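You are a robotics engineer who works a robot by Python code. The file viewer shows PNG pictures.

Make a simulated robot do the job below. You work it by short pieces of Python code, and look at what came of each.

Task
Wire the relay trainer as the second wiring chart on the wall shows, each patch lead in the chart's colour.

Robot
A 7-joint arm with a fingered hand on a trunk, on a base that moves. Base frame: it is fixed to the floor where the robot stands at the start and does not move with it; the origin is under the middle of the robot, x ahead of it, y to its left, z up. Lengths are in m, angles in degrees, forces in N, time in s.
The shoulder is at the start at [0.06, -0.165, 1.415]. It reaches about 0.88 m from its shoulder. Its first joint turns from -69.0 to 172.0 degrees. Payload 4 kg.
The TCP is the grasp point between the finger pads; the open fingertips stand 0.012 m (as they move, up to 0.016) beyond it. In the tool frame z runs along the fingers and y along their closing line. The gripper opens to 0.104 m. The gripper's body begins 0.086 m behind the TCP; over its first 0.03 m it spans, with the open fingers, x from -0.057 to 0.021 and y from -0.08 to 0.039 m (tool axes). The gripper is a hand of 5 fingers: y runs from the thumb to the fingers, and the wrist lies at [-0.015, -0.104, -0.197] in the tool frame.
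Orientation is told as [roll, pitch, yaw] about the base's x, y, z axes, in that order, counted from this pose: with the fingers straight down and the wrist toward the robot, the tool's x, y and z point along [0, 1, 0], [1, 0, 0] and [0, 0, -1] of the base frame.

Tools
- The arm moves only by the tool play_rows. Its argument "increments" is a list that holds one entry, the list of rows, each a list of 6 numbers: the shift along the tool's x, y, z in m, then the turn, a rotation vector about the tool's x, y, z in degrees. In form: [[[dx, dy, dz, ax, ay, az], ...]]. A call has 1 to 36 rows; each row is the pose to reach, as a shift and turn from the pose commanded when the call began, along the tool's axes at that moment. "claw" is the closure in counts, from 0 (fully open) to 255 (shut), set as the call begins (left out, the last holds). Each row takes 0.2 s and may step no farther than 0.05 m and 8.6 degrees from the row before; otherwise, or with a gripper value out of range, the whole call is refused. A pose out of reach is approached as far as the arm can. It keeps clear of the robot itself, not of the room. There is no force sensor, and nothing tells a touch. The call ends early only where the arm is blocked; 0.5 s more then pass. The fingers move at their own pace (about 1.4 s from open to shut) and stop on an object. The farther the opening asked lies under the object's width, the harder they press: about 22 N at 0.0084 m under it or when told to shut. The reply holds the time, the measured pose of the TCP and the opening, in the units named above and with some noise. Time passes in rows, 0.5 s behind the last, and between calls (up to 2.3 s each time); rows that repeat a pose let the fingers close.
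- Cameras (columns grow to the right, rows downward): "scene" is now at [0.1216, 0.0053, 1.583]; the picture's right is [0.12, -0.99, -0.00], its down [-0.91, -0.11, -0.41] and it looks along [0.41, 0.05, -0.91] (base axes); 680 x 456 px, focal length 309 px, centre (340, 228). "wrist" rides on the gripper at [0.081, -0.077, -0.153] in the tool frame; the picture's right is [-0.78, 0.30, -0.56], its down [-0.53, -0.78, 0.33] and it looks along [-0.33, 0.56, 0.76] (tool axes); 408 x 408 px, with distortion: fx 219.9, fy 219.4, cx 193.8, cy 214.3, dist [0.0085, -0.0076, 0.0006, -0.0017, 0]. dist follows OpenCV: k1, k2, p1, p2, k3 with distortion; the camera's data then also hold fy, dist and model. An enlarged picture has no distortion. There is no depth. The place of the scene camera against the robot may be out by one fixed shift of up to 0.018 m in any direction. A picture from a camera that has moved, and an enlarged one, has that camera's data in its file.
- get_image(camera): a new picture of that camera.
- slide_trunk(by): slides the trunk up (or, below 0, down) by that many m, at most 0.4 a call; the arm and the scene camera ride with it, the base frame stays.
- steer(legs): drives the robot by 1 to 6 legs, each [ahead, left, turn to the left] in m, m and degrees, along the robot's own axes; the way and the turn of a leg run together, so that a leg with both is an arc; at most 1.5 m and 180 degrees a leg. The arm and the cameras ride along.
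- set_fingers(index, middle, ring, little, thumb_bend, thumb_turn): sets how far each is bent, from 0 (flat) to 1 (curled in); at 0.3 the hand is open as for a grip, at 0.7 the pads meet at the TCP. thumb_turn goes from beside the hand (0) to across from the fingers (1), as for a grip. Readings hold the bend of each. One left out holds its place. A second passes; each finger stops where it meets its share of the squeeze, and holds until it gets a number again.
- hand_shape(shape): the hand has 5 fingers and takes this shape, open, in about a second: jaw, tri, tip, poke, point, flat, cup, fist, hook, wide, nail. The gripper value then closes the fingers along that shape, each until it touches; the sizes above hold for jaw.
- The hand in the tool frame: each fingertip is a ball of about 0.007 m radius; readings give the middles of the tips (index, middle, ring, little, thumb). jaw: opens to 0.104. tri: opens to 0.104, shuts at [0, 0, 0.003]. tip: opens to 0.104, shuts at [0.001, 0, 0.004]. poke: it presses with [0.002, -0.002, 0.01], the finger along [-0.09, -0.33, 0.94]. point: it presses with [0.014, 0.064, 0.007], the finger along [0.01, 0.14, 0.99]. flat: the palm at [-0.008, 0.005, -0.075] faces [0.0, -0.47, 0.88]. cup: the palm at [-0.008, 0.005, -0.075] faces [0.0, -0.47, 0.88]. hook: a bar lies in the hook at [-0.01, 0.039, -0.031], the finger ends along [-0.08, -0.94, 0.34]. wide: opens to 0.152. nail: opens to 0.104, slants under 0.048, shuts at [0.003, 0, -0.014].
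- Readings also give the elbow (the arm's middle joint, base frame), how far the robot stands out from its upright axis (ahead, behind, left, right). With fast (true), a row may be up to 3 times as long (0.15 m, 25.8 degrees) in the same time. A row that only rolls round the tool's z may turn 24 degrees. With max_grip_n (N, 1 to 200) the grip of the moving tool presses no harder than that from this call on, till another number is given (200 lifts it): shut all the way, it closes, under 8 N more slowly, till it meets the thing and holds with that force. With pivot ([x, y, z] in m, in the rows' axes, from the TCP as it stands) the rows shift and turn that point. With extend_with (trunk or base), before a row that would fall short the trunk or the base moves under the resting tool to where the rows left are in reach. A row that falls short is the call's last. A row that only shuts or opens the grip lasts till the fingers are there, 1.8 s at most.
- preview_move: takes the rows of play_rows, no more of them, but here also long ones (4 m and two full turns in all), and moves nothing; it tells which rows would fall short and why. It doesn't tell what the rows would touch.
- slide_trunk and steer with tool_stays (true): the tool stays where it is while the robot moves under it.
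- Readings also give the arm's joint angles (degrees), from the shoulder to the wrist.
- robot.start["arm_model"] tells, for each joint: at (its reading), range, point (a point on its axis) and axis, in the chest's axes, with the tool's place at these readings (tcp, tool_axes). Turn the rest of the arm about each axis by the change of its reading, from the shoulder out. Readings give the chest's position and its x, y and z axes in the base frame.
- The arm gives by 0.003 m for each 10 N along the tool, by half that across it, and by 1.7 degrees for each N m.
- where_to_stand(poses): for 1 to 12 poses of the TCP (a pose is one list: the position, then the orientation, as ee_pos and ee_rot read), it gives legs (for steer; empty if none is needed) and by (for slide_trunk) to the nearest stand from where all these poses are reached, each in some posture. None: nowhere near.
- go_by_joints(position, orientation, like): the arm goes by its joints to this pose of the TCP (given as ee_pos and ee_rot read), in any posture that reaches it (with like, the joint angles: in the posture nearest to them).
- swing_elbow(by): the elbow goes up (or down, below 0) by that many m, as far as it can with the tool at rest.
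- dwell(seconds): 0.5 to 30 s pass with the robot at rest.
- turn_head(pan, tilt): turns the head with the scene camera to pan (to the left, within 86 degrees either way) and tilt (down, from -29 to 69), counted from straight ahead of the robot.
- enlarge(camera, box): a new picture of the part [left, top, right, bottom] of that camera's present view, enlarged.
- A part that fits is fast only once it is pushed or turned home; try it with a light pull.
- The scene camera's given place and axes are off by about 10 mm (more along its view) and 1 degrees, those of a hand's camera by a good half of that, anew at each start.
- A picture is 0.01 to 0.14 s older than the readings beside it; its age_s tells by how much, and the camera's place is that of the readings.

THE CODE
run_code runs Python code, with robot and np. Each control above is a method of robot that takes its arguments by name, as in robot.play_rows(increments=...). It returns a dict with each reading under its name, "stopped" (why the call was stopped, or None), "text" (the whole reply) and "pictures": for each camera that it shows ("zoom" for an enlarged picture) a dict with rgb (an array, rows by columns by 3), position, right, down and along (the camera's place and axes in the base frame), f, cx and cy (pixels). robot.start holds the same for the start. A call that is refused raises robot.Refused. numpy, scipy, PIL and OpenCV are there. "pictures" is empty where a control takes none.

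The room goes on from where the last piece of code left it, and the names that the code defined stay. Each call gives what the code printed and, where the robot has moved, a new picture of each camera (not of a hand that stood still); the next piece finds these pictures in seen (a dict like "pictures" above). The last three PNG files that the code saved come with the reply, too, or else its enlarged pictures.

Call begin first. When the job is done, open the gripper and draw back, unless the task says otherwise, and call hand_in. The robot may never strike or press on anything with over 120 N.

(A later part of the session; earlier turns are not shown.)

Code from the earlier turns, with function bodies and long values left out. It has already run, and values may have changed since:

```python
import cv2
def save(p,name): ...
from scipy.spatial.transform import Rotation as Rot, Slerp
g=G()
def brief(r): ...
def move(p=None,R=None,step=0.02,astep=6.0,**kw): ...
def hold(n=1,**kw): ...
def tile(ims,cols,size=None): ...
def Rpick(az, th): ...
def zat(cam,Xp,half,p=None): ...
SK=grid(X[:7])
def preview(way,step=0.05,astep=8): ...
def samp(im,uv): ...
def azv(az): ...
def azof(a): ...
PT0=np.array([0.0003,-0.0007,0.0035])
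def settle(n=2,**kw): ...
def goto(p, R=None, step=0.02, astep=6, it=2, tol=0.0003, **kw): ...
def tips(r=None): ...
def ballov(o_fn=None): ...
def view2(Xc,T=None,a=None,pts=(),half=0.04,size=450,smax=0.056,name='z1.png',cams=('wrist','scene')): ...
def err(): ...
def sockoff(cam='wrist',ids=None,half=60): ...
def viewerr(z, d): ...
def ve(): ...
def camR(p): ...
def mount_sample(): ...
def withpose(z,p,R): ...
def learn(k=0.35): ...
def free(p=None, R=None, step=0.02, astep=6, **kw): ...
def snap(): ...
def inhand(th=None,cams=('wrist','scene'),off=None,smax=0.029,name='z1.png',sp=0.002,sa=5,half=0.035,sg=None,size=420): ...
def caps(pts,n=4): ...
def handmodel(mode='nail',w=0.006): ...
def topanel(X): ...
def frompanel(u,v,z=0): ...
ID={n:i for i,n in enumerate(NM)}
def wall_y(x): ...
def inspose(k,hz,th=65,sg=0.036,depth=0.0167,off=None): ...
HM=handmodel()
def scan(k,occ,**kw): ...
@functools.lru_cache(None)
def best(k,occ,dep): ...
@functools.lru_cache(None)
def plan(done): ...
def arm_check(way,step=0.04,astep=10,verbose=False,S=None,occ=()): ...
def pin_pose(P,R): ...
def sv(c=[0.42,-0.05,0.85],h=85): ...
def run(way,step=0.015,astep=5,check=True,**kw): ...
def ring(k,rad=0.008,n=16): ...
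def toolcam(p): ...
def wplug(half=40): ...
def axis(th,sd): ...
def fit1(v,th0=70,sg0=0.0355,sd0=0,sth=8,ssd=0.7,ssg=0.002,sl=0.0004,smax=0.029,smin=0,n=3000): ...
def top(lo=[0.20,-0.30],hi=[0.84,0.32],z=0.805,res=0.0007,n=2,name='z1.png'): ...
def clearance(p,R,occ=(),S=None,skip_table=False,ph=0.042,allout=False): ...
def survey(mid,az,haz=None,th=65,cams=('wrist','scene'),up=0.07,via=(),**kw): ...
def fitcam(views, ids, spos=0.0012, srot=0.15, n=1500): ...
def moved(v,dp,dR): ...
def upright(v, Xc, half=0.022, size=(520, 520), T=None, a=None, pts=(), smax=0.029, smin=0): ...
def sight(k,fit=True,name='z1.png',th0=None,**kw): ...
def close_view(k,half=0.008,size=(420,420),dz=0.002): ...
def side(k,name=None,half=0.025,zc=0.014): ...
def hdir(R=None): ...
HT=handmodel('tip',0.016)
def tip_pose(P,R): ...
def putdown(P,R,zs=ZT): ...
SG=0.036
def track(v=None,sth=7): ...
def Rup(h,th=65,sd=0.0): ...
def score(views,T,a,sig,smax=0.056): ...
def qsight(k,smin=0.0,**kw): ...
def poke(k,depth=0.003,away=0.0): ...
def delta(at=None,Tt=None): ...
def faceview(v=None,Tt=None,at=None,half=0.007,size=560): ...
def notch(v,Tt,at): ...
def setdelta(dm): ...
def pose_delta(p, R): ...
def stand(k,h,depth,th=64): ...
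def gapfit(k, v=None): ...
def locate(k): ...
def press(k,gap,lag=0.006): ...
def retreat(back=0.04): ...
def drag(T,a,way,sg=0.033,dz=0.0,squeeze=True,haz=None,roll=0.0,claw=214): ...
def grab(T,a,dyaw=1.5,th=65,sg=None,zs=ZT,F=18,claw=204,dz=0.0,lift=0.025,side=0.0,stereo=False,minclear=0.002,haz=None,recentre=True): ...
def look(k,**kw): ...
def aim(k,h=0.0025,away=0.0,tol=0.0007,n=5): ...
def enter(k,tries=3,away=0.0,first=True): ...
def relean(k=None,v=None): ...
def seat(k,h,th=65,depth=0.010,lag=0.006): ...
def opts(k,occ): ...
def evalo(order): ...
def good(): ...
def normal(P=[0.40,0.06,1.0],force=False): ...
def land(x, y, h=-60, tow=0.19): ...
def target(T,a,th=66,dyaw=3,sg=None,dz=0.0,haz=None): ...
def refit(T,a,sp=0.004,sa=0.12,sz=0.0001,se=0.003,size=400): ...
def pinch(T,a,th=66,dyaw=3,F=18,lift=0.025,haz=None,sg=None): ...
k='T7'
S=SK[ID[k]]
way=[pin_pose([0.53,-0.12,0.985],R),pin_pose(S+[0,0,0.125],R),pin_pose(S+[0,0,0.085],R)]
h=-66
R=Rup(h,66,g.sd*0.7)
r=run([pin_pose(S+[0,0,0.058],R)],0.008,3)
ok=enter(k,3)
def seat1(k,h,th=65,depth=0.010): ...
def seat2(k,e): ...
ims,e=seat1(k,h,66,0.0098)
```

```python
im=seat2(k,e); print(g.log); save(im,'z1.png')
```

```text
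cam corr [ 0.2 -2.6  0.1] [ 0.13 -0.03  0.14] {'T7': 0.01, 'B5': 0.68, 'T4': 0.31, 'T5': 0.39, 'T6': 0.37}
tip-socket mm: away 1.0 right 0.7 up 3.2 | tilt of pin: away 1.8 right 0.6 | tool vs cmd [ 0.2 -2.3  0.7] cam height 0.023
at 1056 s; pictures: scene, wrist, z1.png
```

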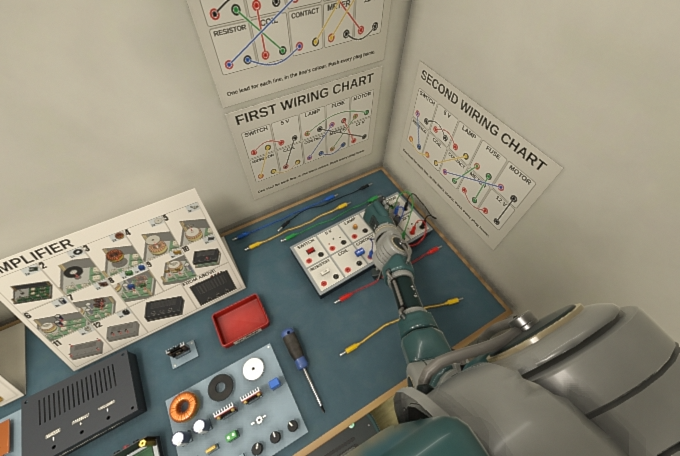

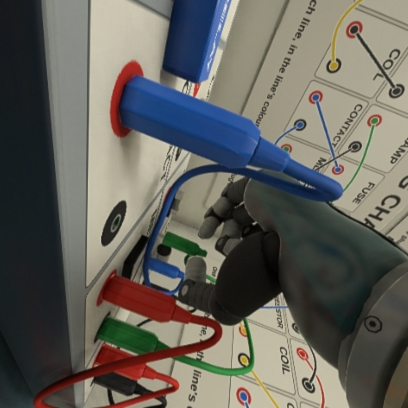

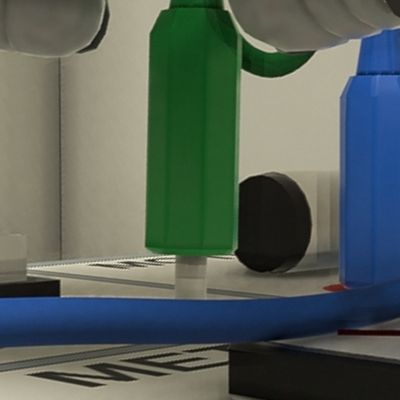

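```python
pi=press(k,0.0072,0.006); g.occ.append(k)
free(g.p-hdir()*0.006+[0,0,0.022],step=0.008); pi.append(side(k,half=0.025))
save(tile(pi,5,(280,280)),'z1.png')
```

```text
press start offset [-0.4  0.8 -0.3]
  pressed (array([1. , 0.2, 6.9]), array([-0.4, -0.4,  0.2]))
at 1069 s; pictures: scene, wrist, z1.png
```

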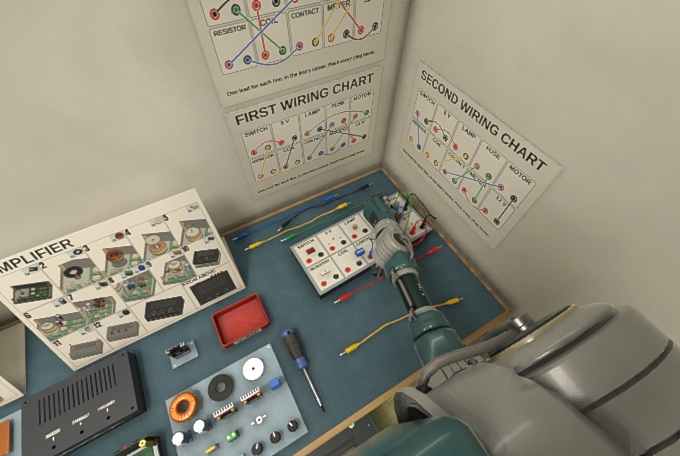

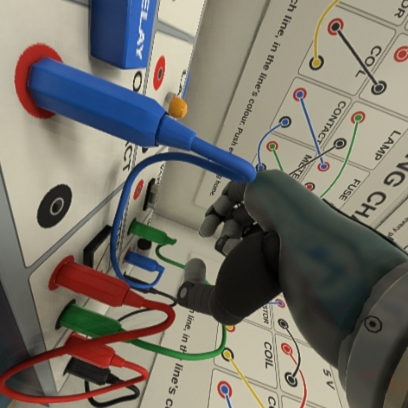

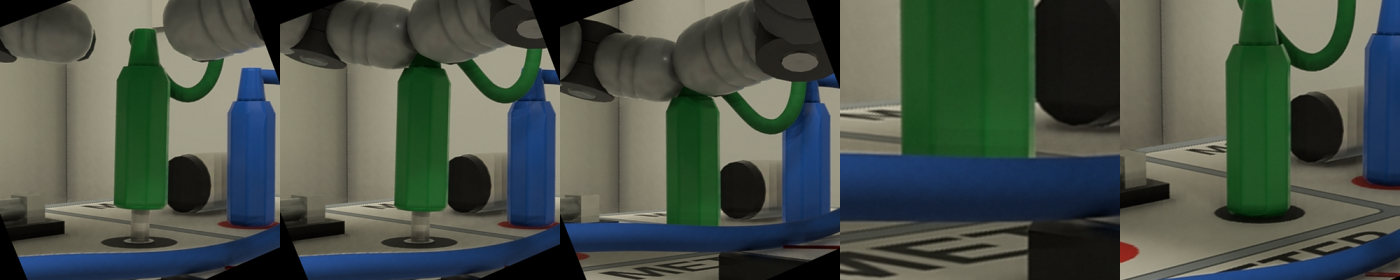

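```python
free(g.p-hdir()*0.025+[0,0,0.04],step=0.01); free(g.p-hdir()*0.04+[0,0,0.04],step=0.015)
r=run([pin_pose([0.43,-0.03,1.0],Rpick(90,100))],0.02); normal(); brief(g.r)
r=run([pin_pose([0.33,-0.10,0.98],Rpick(90,75))],0.02); brief(r)
top([0.46,-0.26],[0.84,0.34],res=0.0005);
```

```text
t 1076.5 pos [0.4313, -0.0362, 0.9848] rot [-9.8, -0.1, 0.0] w 0.0224 q [-23.9, 16.3, 21.9, 125.8, 20.6, -68.5, -11.0] elb [0.0176, 0.0346, 1.1081] stop None
t 1079.3 pos [0.3286, -0.0972, 0.9647] rot [15.0, -0.2, 0.0] w 0.0224 q [-38.8, 21.2, 43.7, 111.3, 70.3, -65.2, -29.8] elb [-0.0545, 0.0043, 1.1575] stop None
at 1079 s; pictures: scene, wrist, z1.png
```

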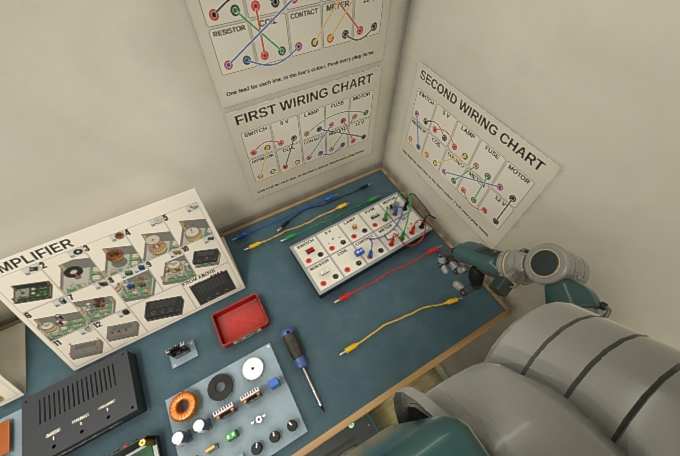

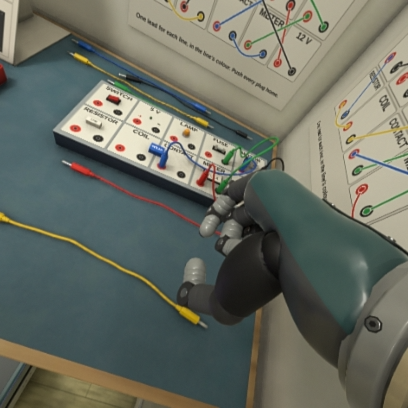

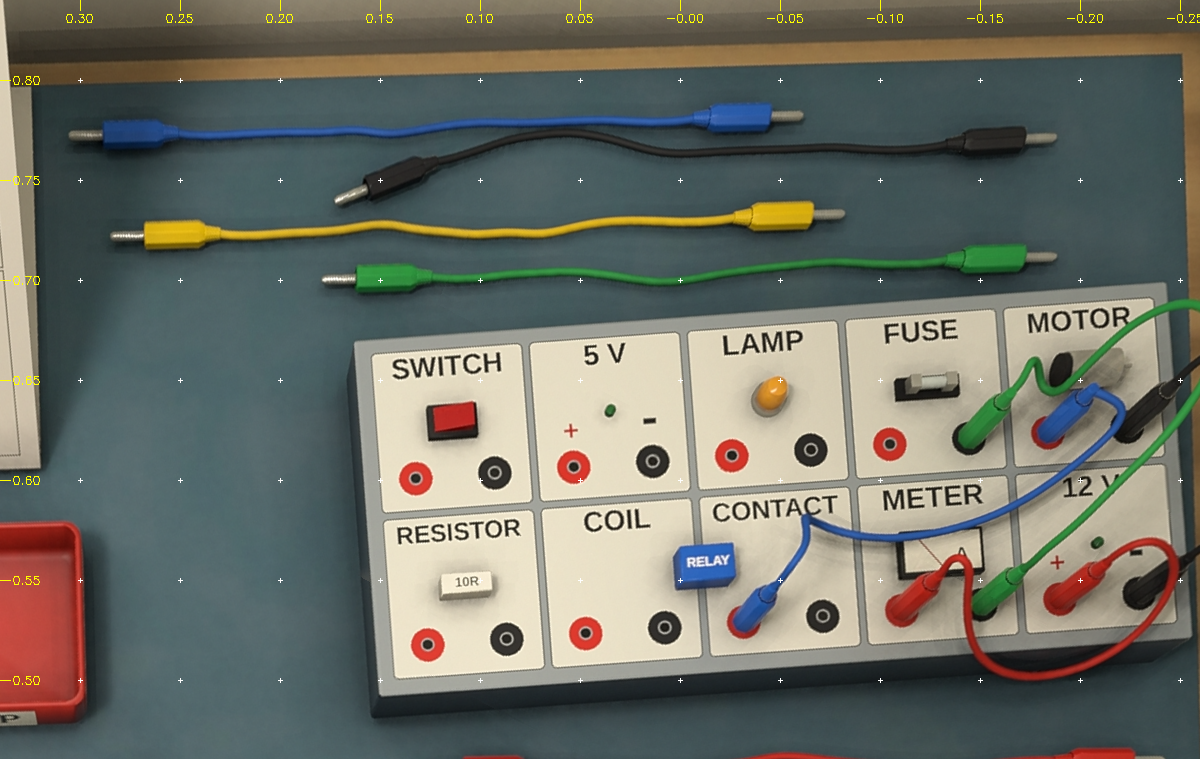

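```python
for az in (80,85,93):
    for th in (66,75):
        P,R=target(np.array([0.7005,0.179,0.8055]),azv(90),th,az-90)
        print(az,th,clearance(*pin_pose(P,R),g.occ,handmodel(w=0.021),True,allout=True))
import itertools
leads={'g':('B5','T6'),'y1':('B3','T5'),'r':('T4','T2'),'k':('T3','T1'),'y2':('B2','B0'),'b':('B1','T0')}
res=[]
cache={}
def best(k,occ):
    key=(k,frozenset(occ))
    if key not in cache: cache[key]=opts(k,list(occ))[0]
    return cache[key]
for perm in itertools.permutations(leads):
    occ=list(g.occ); tot=0; seq=[]
    for l in perm:
        a_,b_=leads[l]
        c=[]
        for x,y in ((a_,b_),(b_,a_)):
            o1=best(x,occ); o2=best(y,occ+[x]); c.append((o1[0]+o2[0],x,o1[1:],y,o2[1:]))
        c.sort(key=lambda t:t[0]); tot+=c[0][0]; seq.append(c[0][1:]); occ+=[a_,b_]
    res.append((round(tot,1),perm,seq))
res.sort(key=lambda t:t[0])
for r_ in res[:6]: print(r_)
print([r_ for r_ in res if r_[1][0]=='y1'][0])
print([r_ for r_ in res if r_[1][0]=='y2'][0])
```

```text
80 66 [('box', -14, 18), ('switch', 11, 19), ('led1', 44, 64), ('back', 55, 7)]
80 75 [('box', -13, 18), ('switch', 12, 19), ('back', 54, 7), ('led1', 59, 64)]
85 66 [('box', -14, 18), ('switch', 11, 19), ('led1', 44, 64), ('back', 53, 7)]
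85 75 [('box', -13, 18), ('switch', 12, 19), ('back', 53, 7), ('led1', 58, 64)]
93 66 [('box', -13, 18), ('switch', 13, 19), ('led1', 45, 64), ('back', 52, 7)]
93 75 [('box', -13, 18), ('switch', 13, 19), ('back', 52, 7), ('led1', 57, 64)]
(np.float64(5.1), ('y1', 'g', 'k', 'r', 'y2', 'b'), [('B3', (-55, 12, 99, 26), 'T5', (-10, 12, 30, -2)), ('B5', (-80, 10, 17, -7), 'T6', (-70, 8, 10, 4)), ('T3', (-55, 8, 61, 10), 'T1', (-55, 8, 99, 61)), ('T4', (-70, 8, 23, 4), 'T2', (-70, 14, 23, 4)), ('B2', (-55, 16, 99, 26), 'B0', (-55, 17, 99, 61)), ('B1', (-70, 10, 23, 4), 'T0', (-55, 12, 61, 10))])
(np.float64(5.1), ('y1', 'g', 'k', 'r', 'b', 'y2'), [('B3', (-55, 12, 99, 26), 'T5', (-10, 12, 30, -2)), ('B5', (-80, 10, 17, -7), 'T6', (-70, 8, 10, 4)), ('T3', (-55, 8, 61, 10), 'T1', (-55, 8, 99, 61)), ('T4', (-70, 8, 23, 4), 'T2', (-70, 14, 23, 4)), ('B1', (-55, 11, 99, 54), 'T0', (-55, 13, 94, 26)), ('B2', (-70, 14, 23, 4), 'B0', (-55, 17, 99, 26))])
(np.float64(5.1), ('y1', 'g', 'k', 'y2', 'r', 'b'), [('B3', (-55, 12, 99, 26), 'T5', (-10, 12, 30, -2)), ('B5', (-80, 10, 17, -7), 'T6', (-70, 8, 10, 4)), ('T3', (-55, 8, 61, 10), 'T1', (-55, 8, 99, 61)), ('B2', (-55, 16, 99, 26), 'B0', (-55, 17, 99, 61)), ('T4', (-70, 8, 10, 4), 'T2', (-70, 14, 10, 4)), ('B1', (-70, 10, 23, 4), 'T0', (-55, 12, 61, 10))])
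(np.float64(5.1), ('y1', 'k', 'g', 'r', 'y2', 'b'), [('B3', (-55, 12, 99, 26), 'T5', (-10, 12, 30, -2)), ('T3', (-55, 8, 61, 10), 'T1', (-55, 8, 99, 61)), ('B5', (-80, 10, 17, -7), 'T6', (-70, 8, 10, 4)), ('T4', (-70, 8, 23, 4), 'T2', (-70, 14, 23, 4)), ('B2', (-55, 16, 99, 26), 'B0', (-55, 17, 99, 61)), ('B1', (-70, 10, 23, 4), 'T0', (-55, 12, 61, 10))])
(np.float64(5.1), ('y1', 'k', 'g', 'r', 'b', 'y2'), [('B3', (-55, 12, 99, 26), 'T5', (-10, 12, 30, -2)), ('T3', (-55, 8, 61, 10), 'T1', (-55, 8, 99, 61)), ('B5', (-80, 10, 17, -7), 'T6', (-70, 8, 10, 4)), ('T4', (-70, 8, 23, 4), 'T2', (-70, 14, 23, 4)), ('B1', (-55, 11, 99, 54), 'T0', (-55, 13, 94, 26)), ('B2', (-70, 14, 23, 4), 'B0', (-55, 17, 99, 26))])
(np.float64(5.1), ('y1', 'k', 'g', 'y2', 'r', 'b'), [('B3', (-55, 12, 99, 26), 'T5', (-10, 12, 30, -2)), ('T3', (-55, 8, 61, 10), 'T1', (-55, 8, 99, 61)), ('B5', (-80, 10, 17, -7), 'T6', (-70, 8, 10, 4)), ('B2', (-55, 16, 99, 26), 'B0', (-55, 17, 99, 61)), ('T4', (-70, 8, 10, 4), 'T2', (-70, 14, 10, 4)), ('B1', (-70, 10, 23, 4), 'T0', (-55, 12, 61, 10))])
(np.float64(5.1), ('y1', 'g', 'k', 'r', 'y2', 'b'), [('B3', (-55, 12, 99, 26), 'T5', (-10, 12, 30, -2)), ('B5', (-80, 10, 17, -7), 'T6', (-70, 8, 10, 4)), ('T3', (-55, 8, 61, 10), 'T1', (-55, 8, 99, 61)), ('T4', (-70, 8, 23, 4), 'T2', (-70, 14, 23, 4)), ('B2', (-55, 16, 99, 26), 'B0', (-55, 17, 99, 61)), ('B1', (-70, 10, 23, 4), 'T0', (-55, 12, 61, 10))])
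(np.float64(5.5), ('y2', 'y1', 'g', 'k', 'r', 'b'), [('B2', (-55, 16, 99, 61), 'B0', (-55, 17, 99, 61)), ('B3', (-70, 10, 23, 4), 'T5', (-10, 12, 30, -2)), ('B5', (-80, 10, 17, -7), 'T6', (-70, 8, 10, 4)), ('T3', (-80, 9, 13, 7), 'T1', (-60, 8, 27, 4)), ('T4', (-70, 8, 10, 4), 'T2', (-70, 14, 10, 4)), ('B1', (-70, 10, 23, 4), 'T0', (-55, 12, 61, 10))])
at 1079 s; pictures: none, as the robot has not moved
```

```python
for xy in ([0.701,0.12],[0.701,0.14],[0.70,0.17],[0.685,0.20],[0.675,0.22]):
    for roll in (0,-15,15):
        R=Rot.from_rotvec(azv(90)*np.radians(roll)).as_matrix()@Rpick(90,90)
        print(xy,roll,clearance(*tip_pose(np.r_[xy,0.8098],R),g.occ,HT,True,allout=True)[:2])
for xy,az in (([0.68,0.22],95),([0.68,0.235],100),([0.67,0.235],110),([0.66,0.24],110),([0.69,0.21],95)):
    a_=azv(az); P,R=target(np.r_[xy,0.8055]+a_*SG,a_,66,3)
    print(xy,az,clearance(*pin_pose(P,R),g.occ,handmodel(w=0.021),True,allout=True), preview([pin_pose(P+[0,0,0.1],R),pin_pose(P,R)])[:150])
```

```text
[0.701, 0.12] 0 [('box', 2, 17), ('switch', 24, 19)]
[0.701, 0.12] -15 [('box', -9, 18), ('switch', 11, 19)]
[0.701, 0.12] 15 [('box', 12, 15), ('switch', 39, 18)]
[0.701, 0.14] 0 [('box', 3, 17), ('switch', 26, 19)]
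[0.701, 0.14] -15 [('box', -9, 18), ('switch', 13, 19)]
[0.701, 0.14] 15 [('box', 13, 15), ('switch', 41, 18)]
[0.7, 0.17] 0 [('box', 5, 17), ('switch', 39, 19)]
[0.7, 0.17] -15 [('box', -7, 18), ('switch', 30, 21)]
[0.7, 0.17] 15 [('box', 15, 15), ('back', 46, 11)]
[0.685, 0.2] 0 [('box', 23, 17), ('switch', 58, 19)]
[0.685, 0.2] -15 [('box', 21, 42), ('switch', 45, 51)]
[0.685, 0.2] 15 [('box', 25, 15), ('sign', 44, 75)]
[0.675, 0.22] 0 [('box', 31, 51), ('switch', 59, 51)]
[0.675, 0.22] -15 [('box', 23, 51), ('switch', 48, 51)]
[0.675, 0.22] 15 [('box', 39, 42), ('sign', 44, 75)]
[0.68, 0.22] 95 [('box', 16, 22), ('switch', 28, 64), ('back', 70, 7), ('res', 74, 69)] every row is in reach
fingertips at the last pose, as now bent (base frame): [[0.7, 0.222, 0.807], [0.681, 0.195, 0.833], [0.681, 0.176, 0.833], [0.68
[0.68, 0.235] 100 [('box', 25, 22), ('switch', 37, 64), ('back', 70, 7), ('sign', 70, 3)] every row is in reach
fingertips at the last pose, as now bent (base frame): [[0.7, 0.238, 0.807], [0.684, 0.21, 0.833], [0.685, 0.191, 0.833], [0.687
[0.67, 0.235] 110 [('box', 21, 21), ('switch', 36, 64), ('sign', 63, 7), ('back', 72, 46)] every row is in reach
fingertips at the last pose, as now bent (base frame): [[0.689, 0.241, 0.807], [0.678, 0.211, 0.833], [0.682, 0.193, 0.833], [0.
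[0.66, 0.24] 110 [('box', 26, 22), ('switch', 34, 64), ('sign', 58, 7), ('res', 78, 69)] every row is in reach
fingertips at the last pose, as now bent (base frame): [[0.679, 0.246, 0.807], [0.668, 0.216, 0.833], [0.672, 0.198, 0.833], [0.
[0.69, 0.21] 95 [('box', 7, 21), ('switch', 30, 64), ('back', 60, 7), ('res', 78, 69)] every row is in reach
fingertips at the last pose, as now bent (base frame): [[0.71, 0.211, 0.807], [0.691, 0.185, 0.833], [0.691, 0.166, 0.833], [0.6
at 1079 s; pictures: scene, wrist
```

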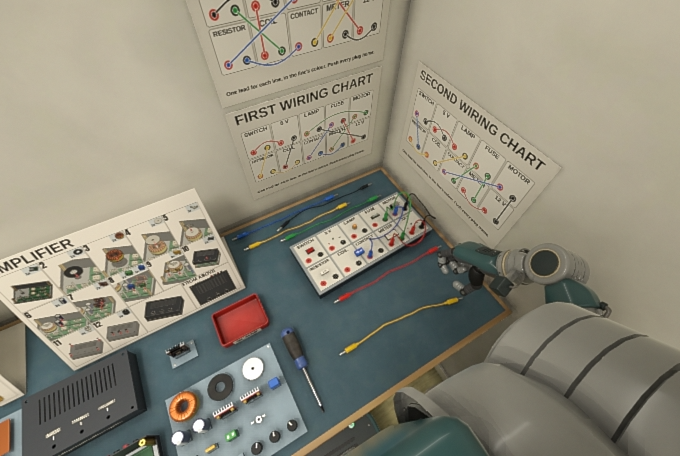

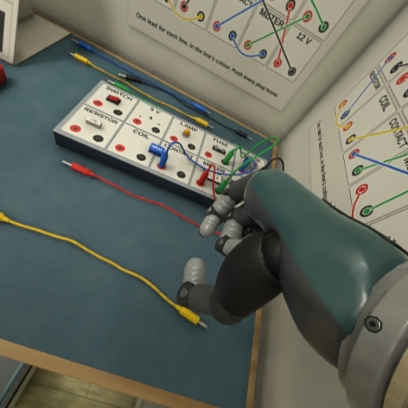

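```python
T,a=survey([0.701,0.148,0.8055],90,th=80,cams=('wrist',),up=0.095,via=[pin_pose([0.45,0.05,1.0],Rpick(90,80)),pin_pose([0.62,0.10,0.98],Rpick(90,80))],sz=0.0001,sp=0.003,sa=4)
```

```text
ik True q end [ 18.  10.   0.  72.  22. -53.  -4.] elbow-wall 0.296 worst (0.0519, 'switch', 14, array([0.676, 0.103, 0.886]))
t 1084.6 pos [0.6777, 0.099, 0.8838] rot [9.8, 0.1, -0.1] w 0.0224 q [17.7, 11.9, -2.1, 71.8, 23.1, -52.7, -2.4] elb [0.2502, 0.0679, 1.0997] stop None
tip [0.7013 0.1789 0.8055] pinch [0.7025 0.1429 0.8055] az 91.8 el 0.1 [3.44]
at 1085 s; pictures: scene, wrist, z1.png
```

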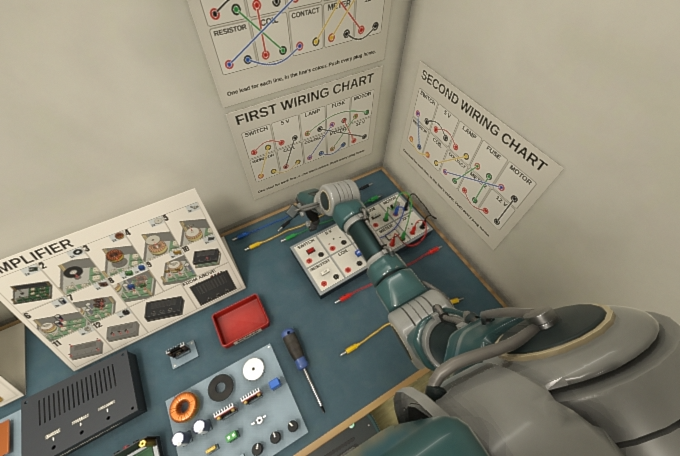

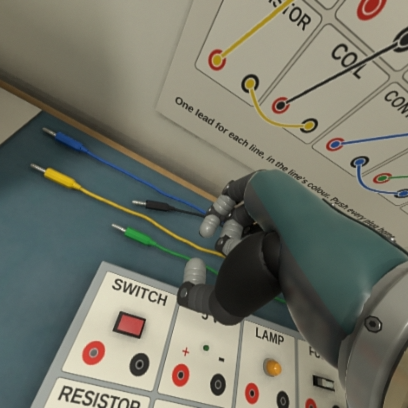

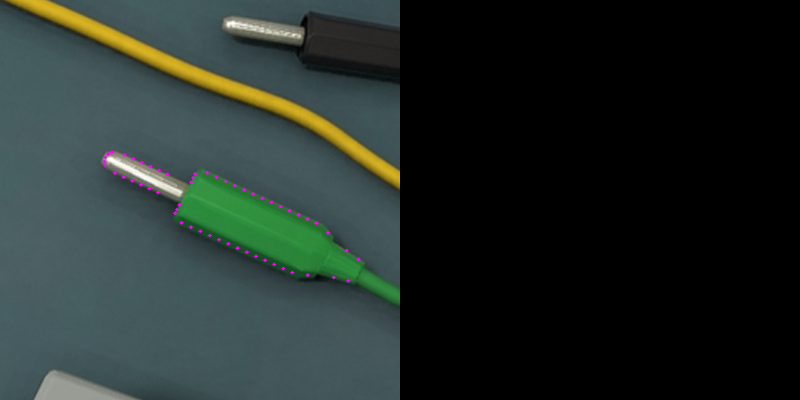

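```python
def RRt(az,roll=0): return Rot.from_rotvec(azv(az)*np.radians(roll)).as_matrix()@Rpick(az,90)
print(PT0)
R=RRt(azof(a),7); P=T-a*0.057; P[2]=0.8113
print(clearance(*tip_pose(P,R),g.occ,HT,True,allout=True))
robot.hand_shape(shape='tip'); r=hold(4,claw=224,max_grip_n=5); print(r['grip_width'],r['fingertips'])
run([tip_pose(P+[0,0,0.06],R),tip_pose(P+[0,0,0.012],R)],0.015)
move(*tip_pose(P,R),step=0.004); hold(1); print(err())
r=hold(3,claw=238); print(r['grip_width'],r['fingertips'])
ims=view2(P+a*0.015,name=None,size=450,half=0.05,cams=('wrist','scene')); save(tile(ims,2),'z1.png')
```

```text
[ 0.0003 -0.0007  0.0035]
[('box', 9, 17), ('switch', 34, 19), ('back', 55, 11), ('led1', 76, 18)]
0.0135 [[0.001, 0.0123, 0.0039], [-0.0088, -0.0044, -0.0471], [-0.0249, -0.007, -0.056], [-0.0363, -0.0085, -0.0618], [0.0004, -0.0143, 0.0023]]
(array([ 1.2, -0.1,  0.9]), array([-0.1,  0.1, -0.3]))
0.005 [[0.001, 0.0101, 0.0041], [-0.0088, -0.0044, -0.0471], [-0.0249, -0.007, -0.056], [-0.0376, -0.0075, -0.0621], [0.0, -0.0107, 0.0033]]
at 1094 s; pictures: scene, wrist, z1.png
```

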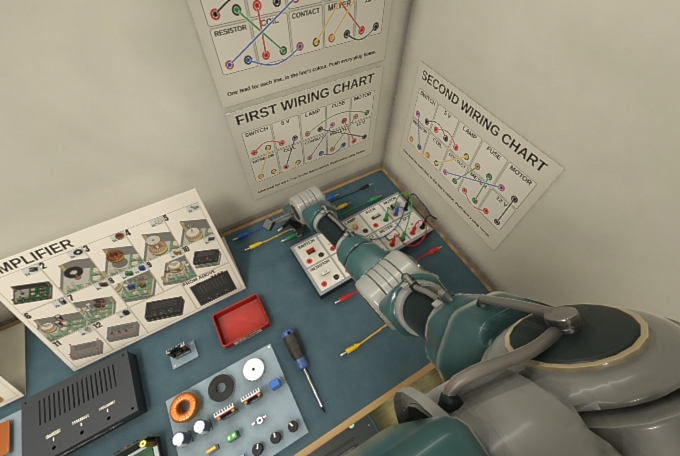

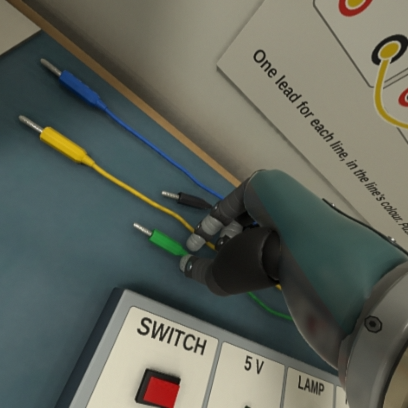

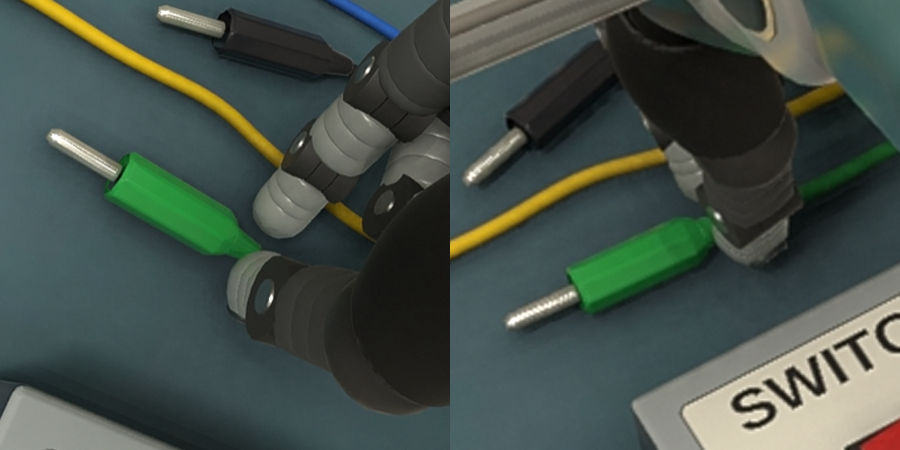

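```python
for dz in (0.002,0.0035):
    move(*tip_pose(P-[0,0,dz],R),step=0.002); hold(2); print(dz,err())
z=P[2]-0.003
move(*tip_pose([0.7025,0.162,z],R),step=0.004); hold(1); print(err(),g.r['grip_width'])
ims=view2([0.702,0.18,0.806],name=None,size=450,half=0.05,cams=('wrist','scene')); save(tile(ims,2),'z1.png')
```

```text
0.002 (array([0.5, 0.5, 1.4]), array([ 0. , -0.1, -0.2]))
0.0035 (array([1.4, 1.1, 3.1]), array([-0.1, -0.2, -0.2]))
(array([1.8, 0.1, 2.8]), array([-0.2, -0. , -0.3])) 0.0097
at 1100 s; pictures: scene, wrist, z1.png
```

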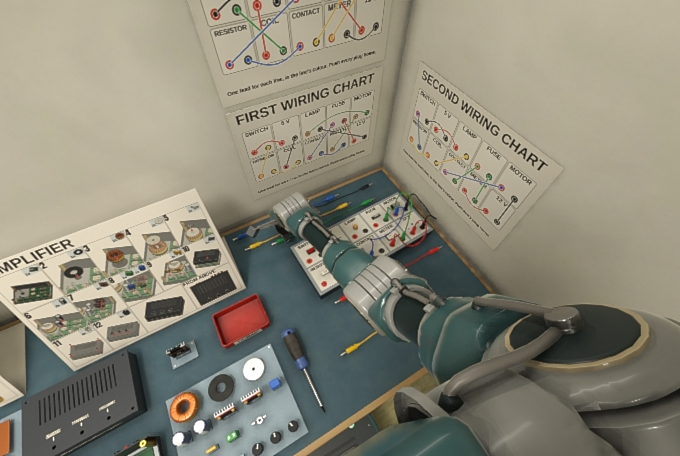

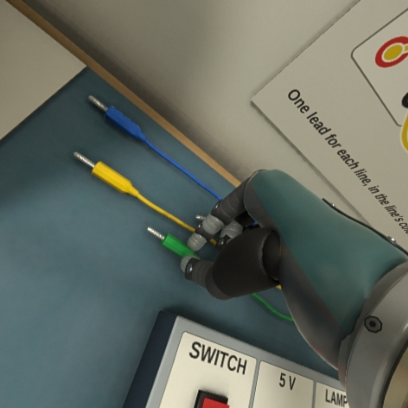

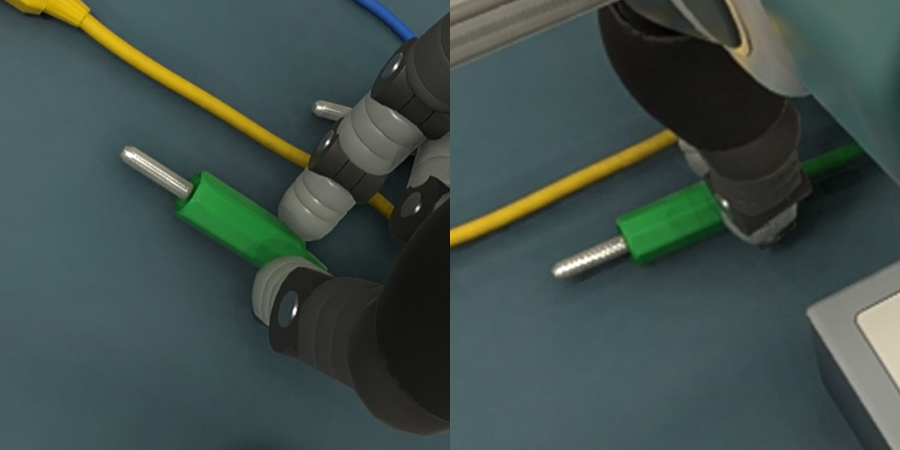

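```python
z=P[2]-0.0012
move(*tip_pose([0.7025,0.164,z],R),step=0.004)
move(*tip_pose([0.696,0.19,z],RRt(96,7)),step=0.004); hold(1); print(err(),g.r['grip_width'])
ims=view2([0.696,0.21,0.806],name=None,size=400,half=0.05,cams=('wrist',))
move(*tip_pose([0.680,0.222,z],RRt(100,7)),step=0.004); hold(1); print(err(),g.r['grip_width'])
ims+=view2([0.678,0.235,0.806],name=None,size=400,half=0.05,cams=('wrist','scene')); save(tile(ims,3),'z1.png')
```

```text
(array([-1. ,  1.3,  0.7]), array([-0.1, -0.2,  0.1])) 0.0062
(array([-0.4,  0.9,  1.5]), array([ 0. , -0.1,  0. ])) 0.0065
at 1105 s; pictures: scene, wrist, z1.png
```

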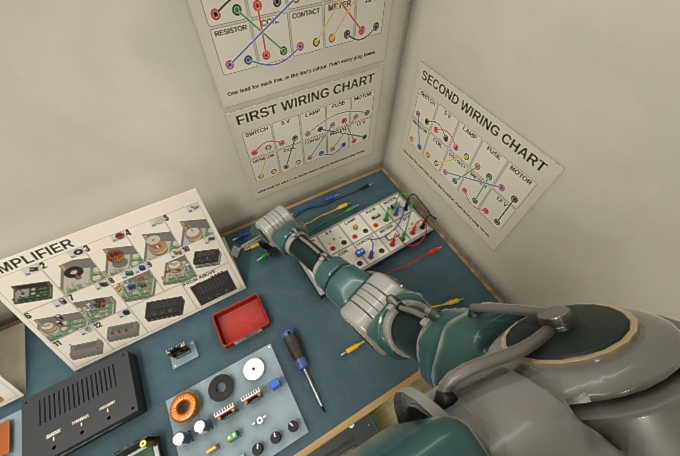

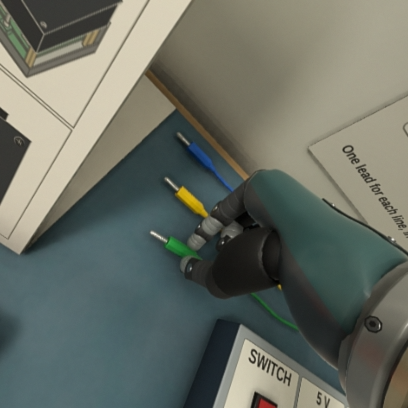

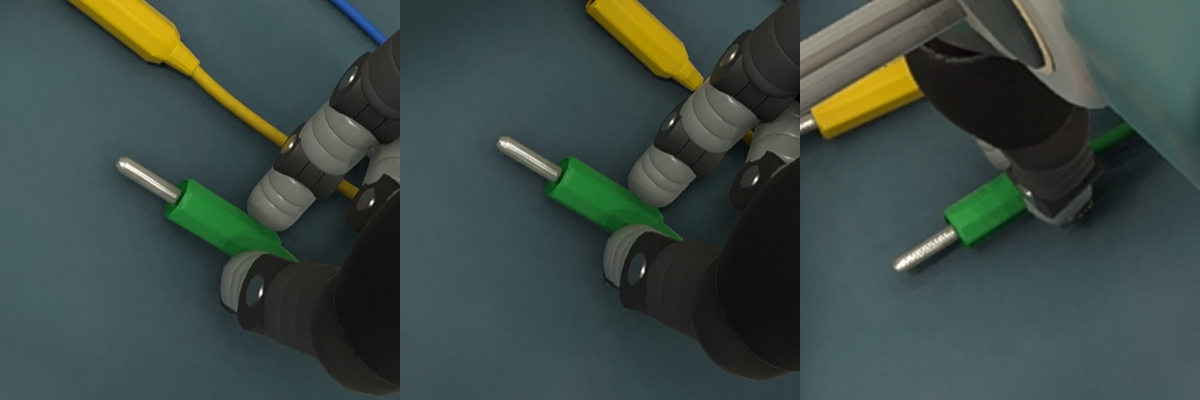

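```python
hold(3,claw=214); free(g.p+[0,0,0.05],step=0.01); free(g.p+[0,-0.02,0.04],step=0.015)
robot.hand_shape(shape='nail'); hold(4,claw=204,max_grip_n=5)
T,a=survey([0.678,0.235,0.8055],100,cams=('wrist',),up=0.085,sz=0.0001,sp=0.005,sa=6)
P,R=target(T,a); print(clearance(*pin_pose(P,R),g.occ,handmodel(w=0.021),True,allout=True))
```

```text
ik True q end [ 20.  19. -19.  67.  53. -46.  -6.] elbow-wall 0.319 worst (0.0499, 'box', 12, array([0.661, 0.19 , 0.876]))
t 1115.1 pos [0.6619, 0.1902, 0.8759] rot [24.9, -0.2, 10.1] w 0.021 q [20.1, 18.3, -19.0, 66.6, 52.0, -45.7, -6.1] elb [0.2582, 0.0358, 1.115] stop None
tip [0.6742 0.2636 0.8054] pinch [0.6807 0.2282 0.8055] az 100.5 el -0.1 [3.34]
[('box', 19, 22), ('switch', 34, 64), ('back', 69, 7), ('sign', 77, 3)]
at 1115 s; pictures: scene, wrist, z1.png
```

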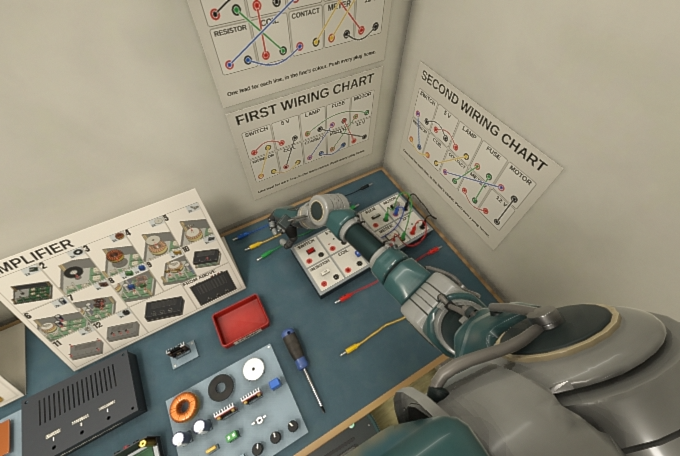

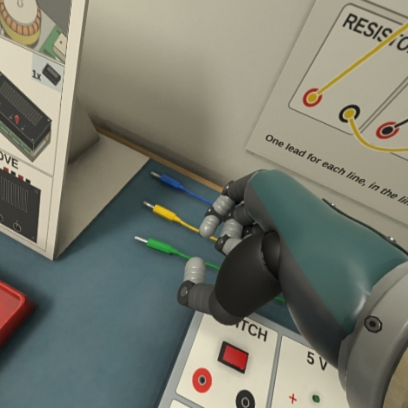

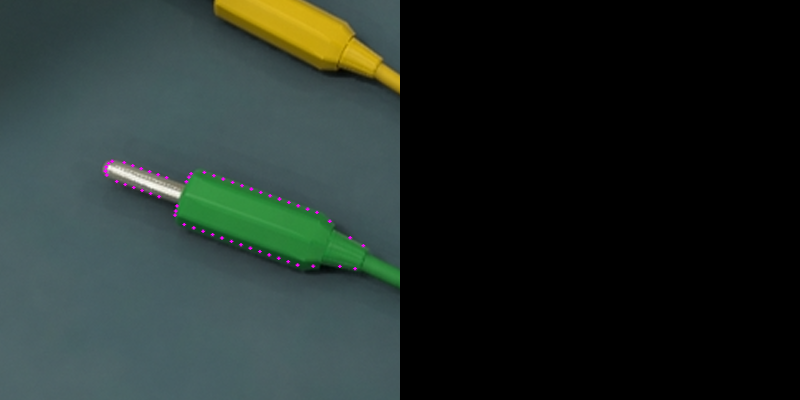

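```python
grab(T,a,th=66,dyaw=3); print(good())
```

```text
clear [('box', 19, 22), ('switch', 34, 64), ('back', 69, 7), ('sign', 77, 3)]
recentre [0.9 1.3 0. ] az 100.8 [3.75]
down (array([-0.3,  1. ,  0.7]), array([ 0.1,  0.1, -0.2]))
shut (array([-0.7,  0.8,  0.3]), array([ 0. ,  0.2, -0.2])) 0.007
width 0.0039 [0.0039, 0.0078, -0.0131] [0.0033, -0.0131, -0.015]
theta 66.3 side 2.3 sg 0.0337 dy -0.0005 score 3.96 tip [ 0.0325 -0.0003  0.0022]
hold: width 0.0039 tips gap 0.0209 lean seen 0.41093636797759975 model -1.0
True
at 1126 s; pictures: scene, wrist, z1.png
```

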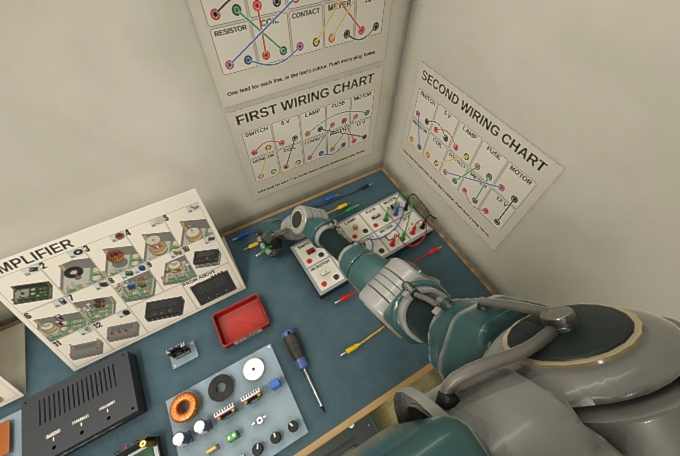

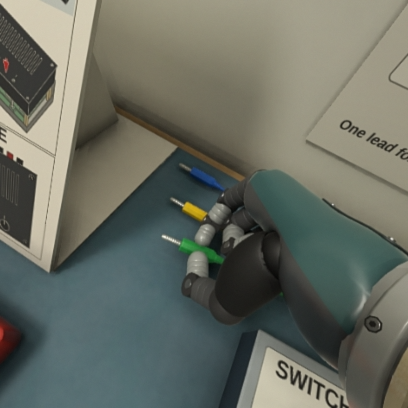

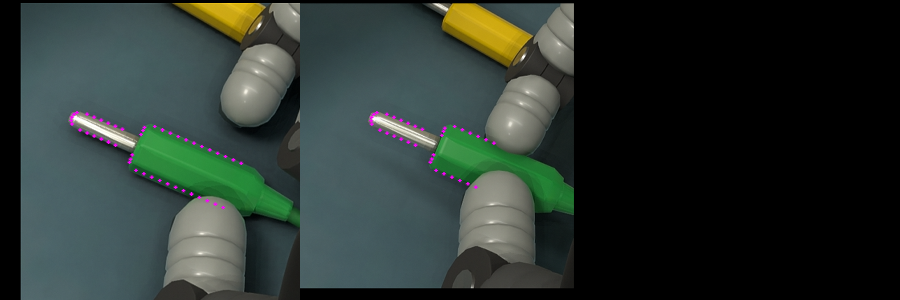

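```python
ims=[]; R=Rup(-60,65,g.sd*0.5)
way=[pin_pose([0.685,0.215,0.89],Rpick(95,72)),pin_pose([0.69,0.17,1.0],Rpick(90,90)),pin_pose([0.69,0.16,1.07],Rpick(90,110)),pin_pose([0.68,0.19,1.135],Rpick(90,120))]
print(arm_check(way,occ=g.occ)); r=run(way,0.012,4); sv([0.68,0.17,0.9],70)
way=[pin_pose([0.56,0.21,1.135],R),pin_pose([0.43,0.20,1.125],R),pin_pose([0.405,0.12,1.10],R),pin_pose([0.405,0.085,1.09],R)]
print(arm_check(way,occ=g.occ)); r=run(way,0.012,4); brief(r); robot.dwell(seconds=6); track(); sv([0.42,0.08,0.88],70)
save(tile(ims,2,(600,600)),'z1.png'); print(SK[ID['B5']])
```

```text
ik True q end [  41.   15.  -40.   96.   -7. -102.   20.] elbow-wall 0.320 worst (0.0463, 'box', 15, array([0.684, 0.225, 0.847]))
(True, np.float64(0.3201421531090805), (0.0463, 'box', 15, array([0.684, 0.225, 0.847])))
ik False q end [  9.  59. -74. 141. -46. -99.  21.] elbow-wall 0.145 worst (0.1064, 'back', 7, array([0.657, 0.184, 1.125]))
(np.False_, np.float64(0.14547771618063776), (0.1064, 'back', 7, array([0.657, 0.184, 1.125])))
t 1143.3 pos [0.4134, 0.0725, 1.0855] rot [-65.1, 1.2, 29.7] w 0.0034 q [-7.4, 52.5, -55.0, 141.9, -49.4, -90.2, 12.6] elb [0.1139, -0.1237, 1.1916] stop None
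theta 69.7 side 2.4 sg 0.0346 dy -0.0003 score 3.68 tip [ 0.0341 -0.0001  0.0007]
[ 0.5199 -0.059   0.8343]
at 1150 s; pictures: scene, wrist, z1.png
```

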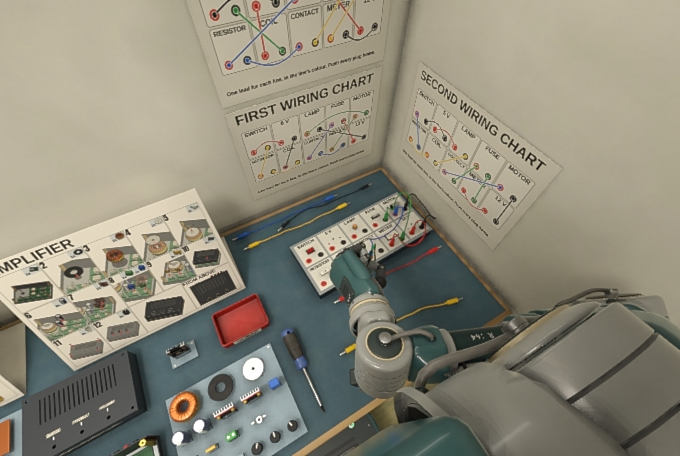

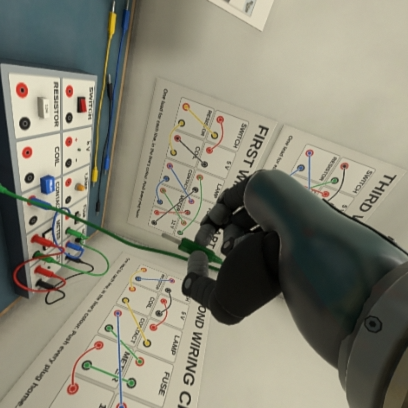

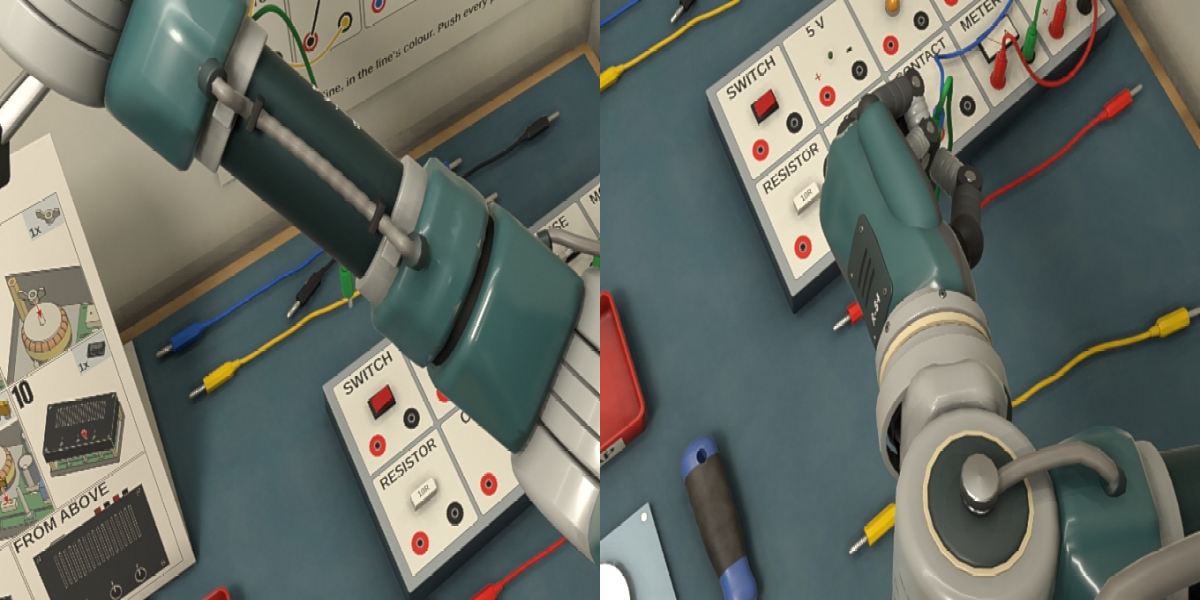

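```python
def land2(x,y,tow=0.175,h=-60,z0=1.06):
    R=Rup(h,65,g.sd*0.5)
    way=[pin_pose([x,y,z0],R),pin_pose([x,y-0.02,1.02],R),pin_pose([x,y-0.06,0.985],R),pin_pose([x,y-0.10,0.955],R),pin_pose([x,y-0.15,0.925],R),pin_pose([x,y-tow,0.91],R)]
    r=run(way,0.008); brief(r); track()
    save(zat('scene',[x,y-0.04,0.82],55),'z2.png')
land2(0.405,0.085)
```

```text
t 1157.4 pos [0.4126, -0.1033, 0.9065] rot [-65.1, 1.3, 30.3] w 0.0034 q [-14.3, 63.9, -53.1, 103.3, -59.3, -63.8, 57.1] elb [0.1036, -0.1594, 1.2488] stop None
theta 70.0 side 2.8 sg 0.0348 dy -0.0004 score 4.35 tip [0.0343 0.0001 0.0006]
at 1157 s; pictures: scene, wrist, z2.png
```

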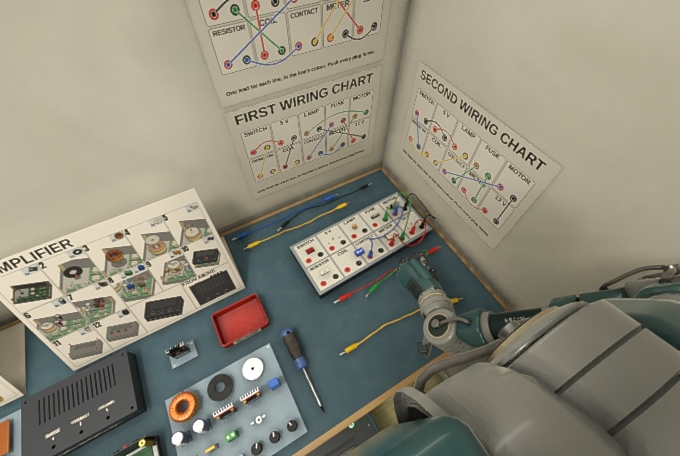

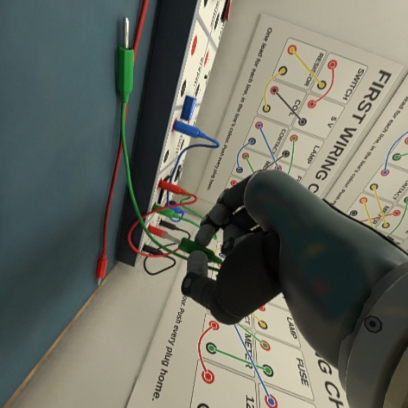

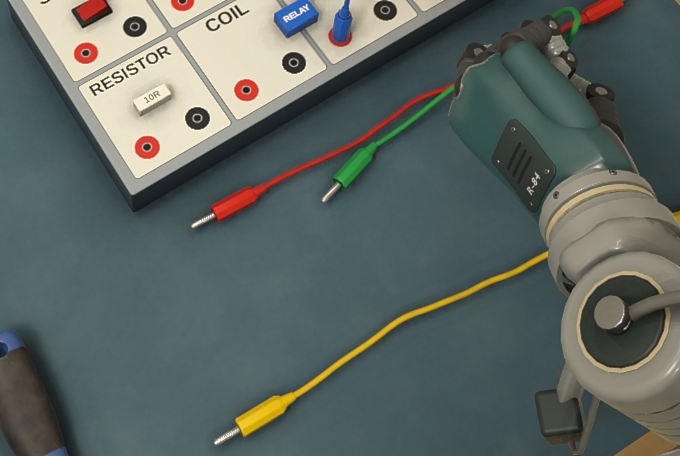

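```python
R=Rup(-60,65,g.sd*0.5)
r=run([pin_pose([0.39,-0.03,0.97],R),pin_pose([0.375,0.03,1.04],R),pin_pose([0.372,0.06,1.085],R),pin_pose([0.372,0.10,1.085],R)],0.007); robot.dwell(seconds=6)
save(zat('scene',[0.40,0.08,0.85],60),'z1.png')
land2(0.372,0.10)
```

```text
t 1182.0 pos [0.3789, -0.0863, 0.906] rot [-64.9, 0.8, 29.6] w 0.0039 q [-16.9, 63.8, -55.8, 105.8, -61.7, -69.1, 58.5] elb [0.0918, -0.1619, 1.2511] stop None
theta 70.7 side 3.0 sg 0.0347 dy -0.0005 score 3.61 tip [0.0344 0.0001 0.0002]
at 1182 s; pictures: scene, wrist, z1.png, z2.png
```

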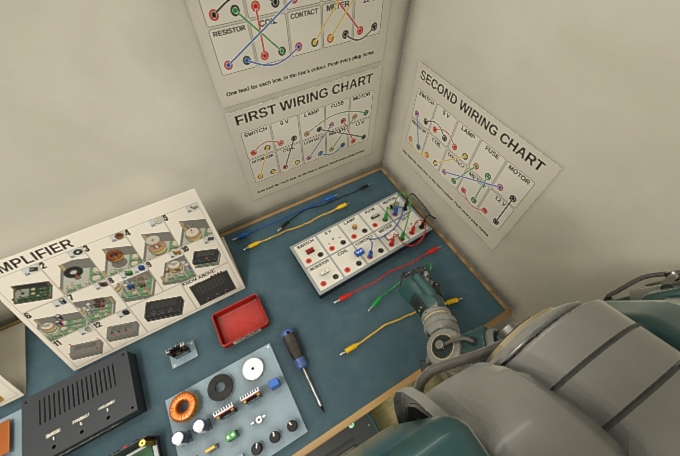

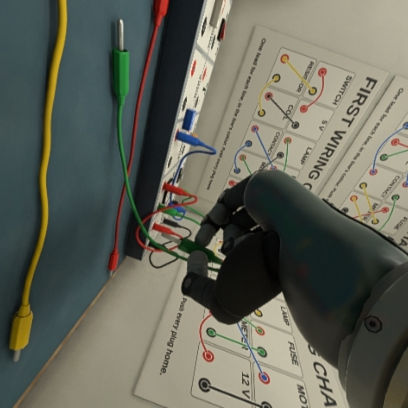

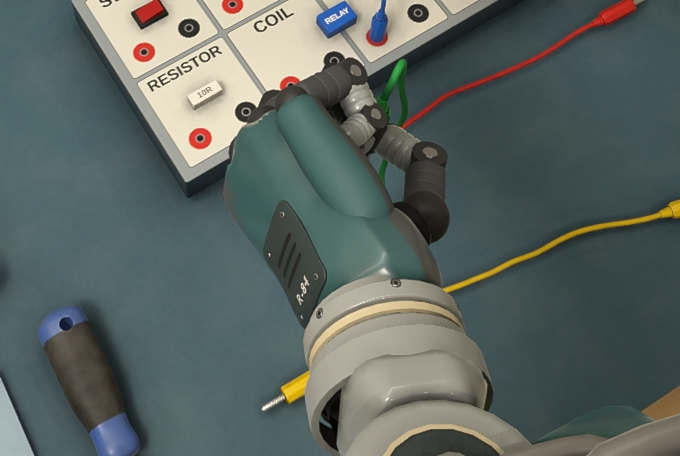

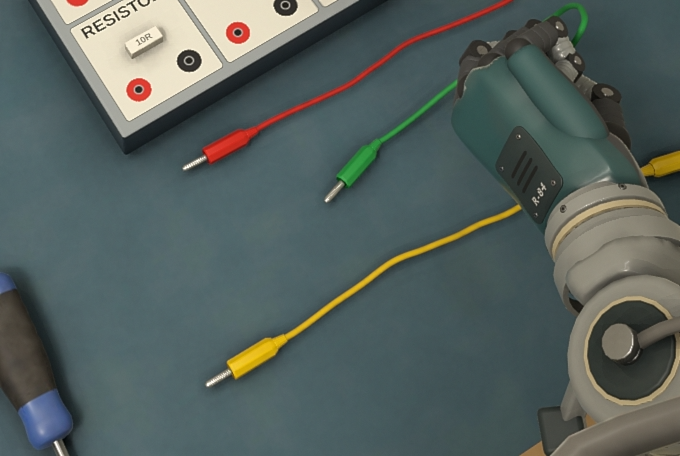

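```python
k='B5'; print(opts(k,g.occ)[:5]); h=-70; R=Rup(h,66,g.sd*0.5); S=SK[ID[k]]
way=[pin_pose([0.44,-0.07,0.94],R),pin_pose(S+[-0.005,0,0.11],R),pin_pose(S+[0,0,0.085],R),pin_pose(S+[0,0,0.058],R)]
print(arm_check(way,occ=g.occ))
r=run(way,0.008); brief(r); v=track()
ims=[zat('scene',S+[-0.05,0.05,0.0],55),zat('wrist',S+[0,0,0.02],60)]
save(tile(ims,2,(680,600)),'z1.png')
```

```text
[(0.1, -70, 13, 23, 4), (np.float64(0.3), -65, 12, 25, 1), (np.float64(0.5), -75, 14, 20, 1), (np.float64(1.2), -60, 9, 28, -2), (np.float64(1.5), -80, 14, 17, -2)]
ik True q end [  3.  46. -51.  90. -47. -63.  41.] elbow-wall 0.131 worst (0.0265, 'B4', 9, array([ 0.525, -0.072,  0.889]))
(True, np.float64(0.13147781625953397), (0.0265, 'B4', 9, array([ 0.525, -0.072,  0.889])))
t 1188.9 pos [0.5252, -0.0708, 0.8899] rot [-65.7, 1.1, 20.0] w 0.0039 q [3.6, 46.9, -51.7, 90.7, -46.2, -63.6, 40.7] elb [0.16, -0.099, 1.1682] stop None
theta 72.0 side 2.4 sg 0.0347 dy -0.0006 score 4.24 tip [ 0.0347 -0.0003 -0.0006]
at 1189 s; pictures: scene, wrist, z1.png
```

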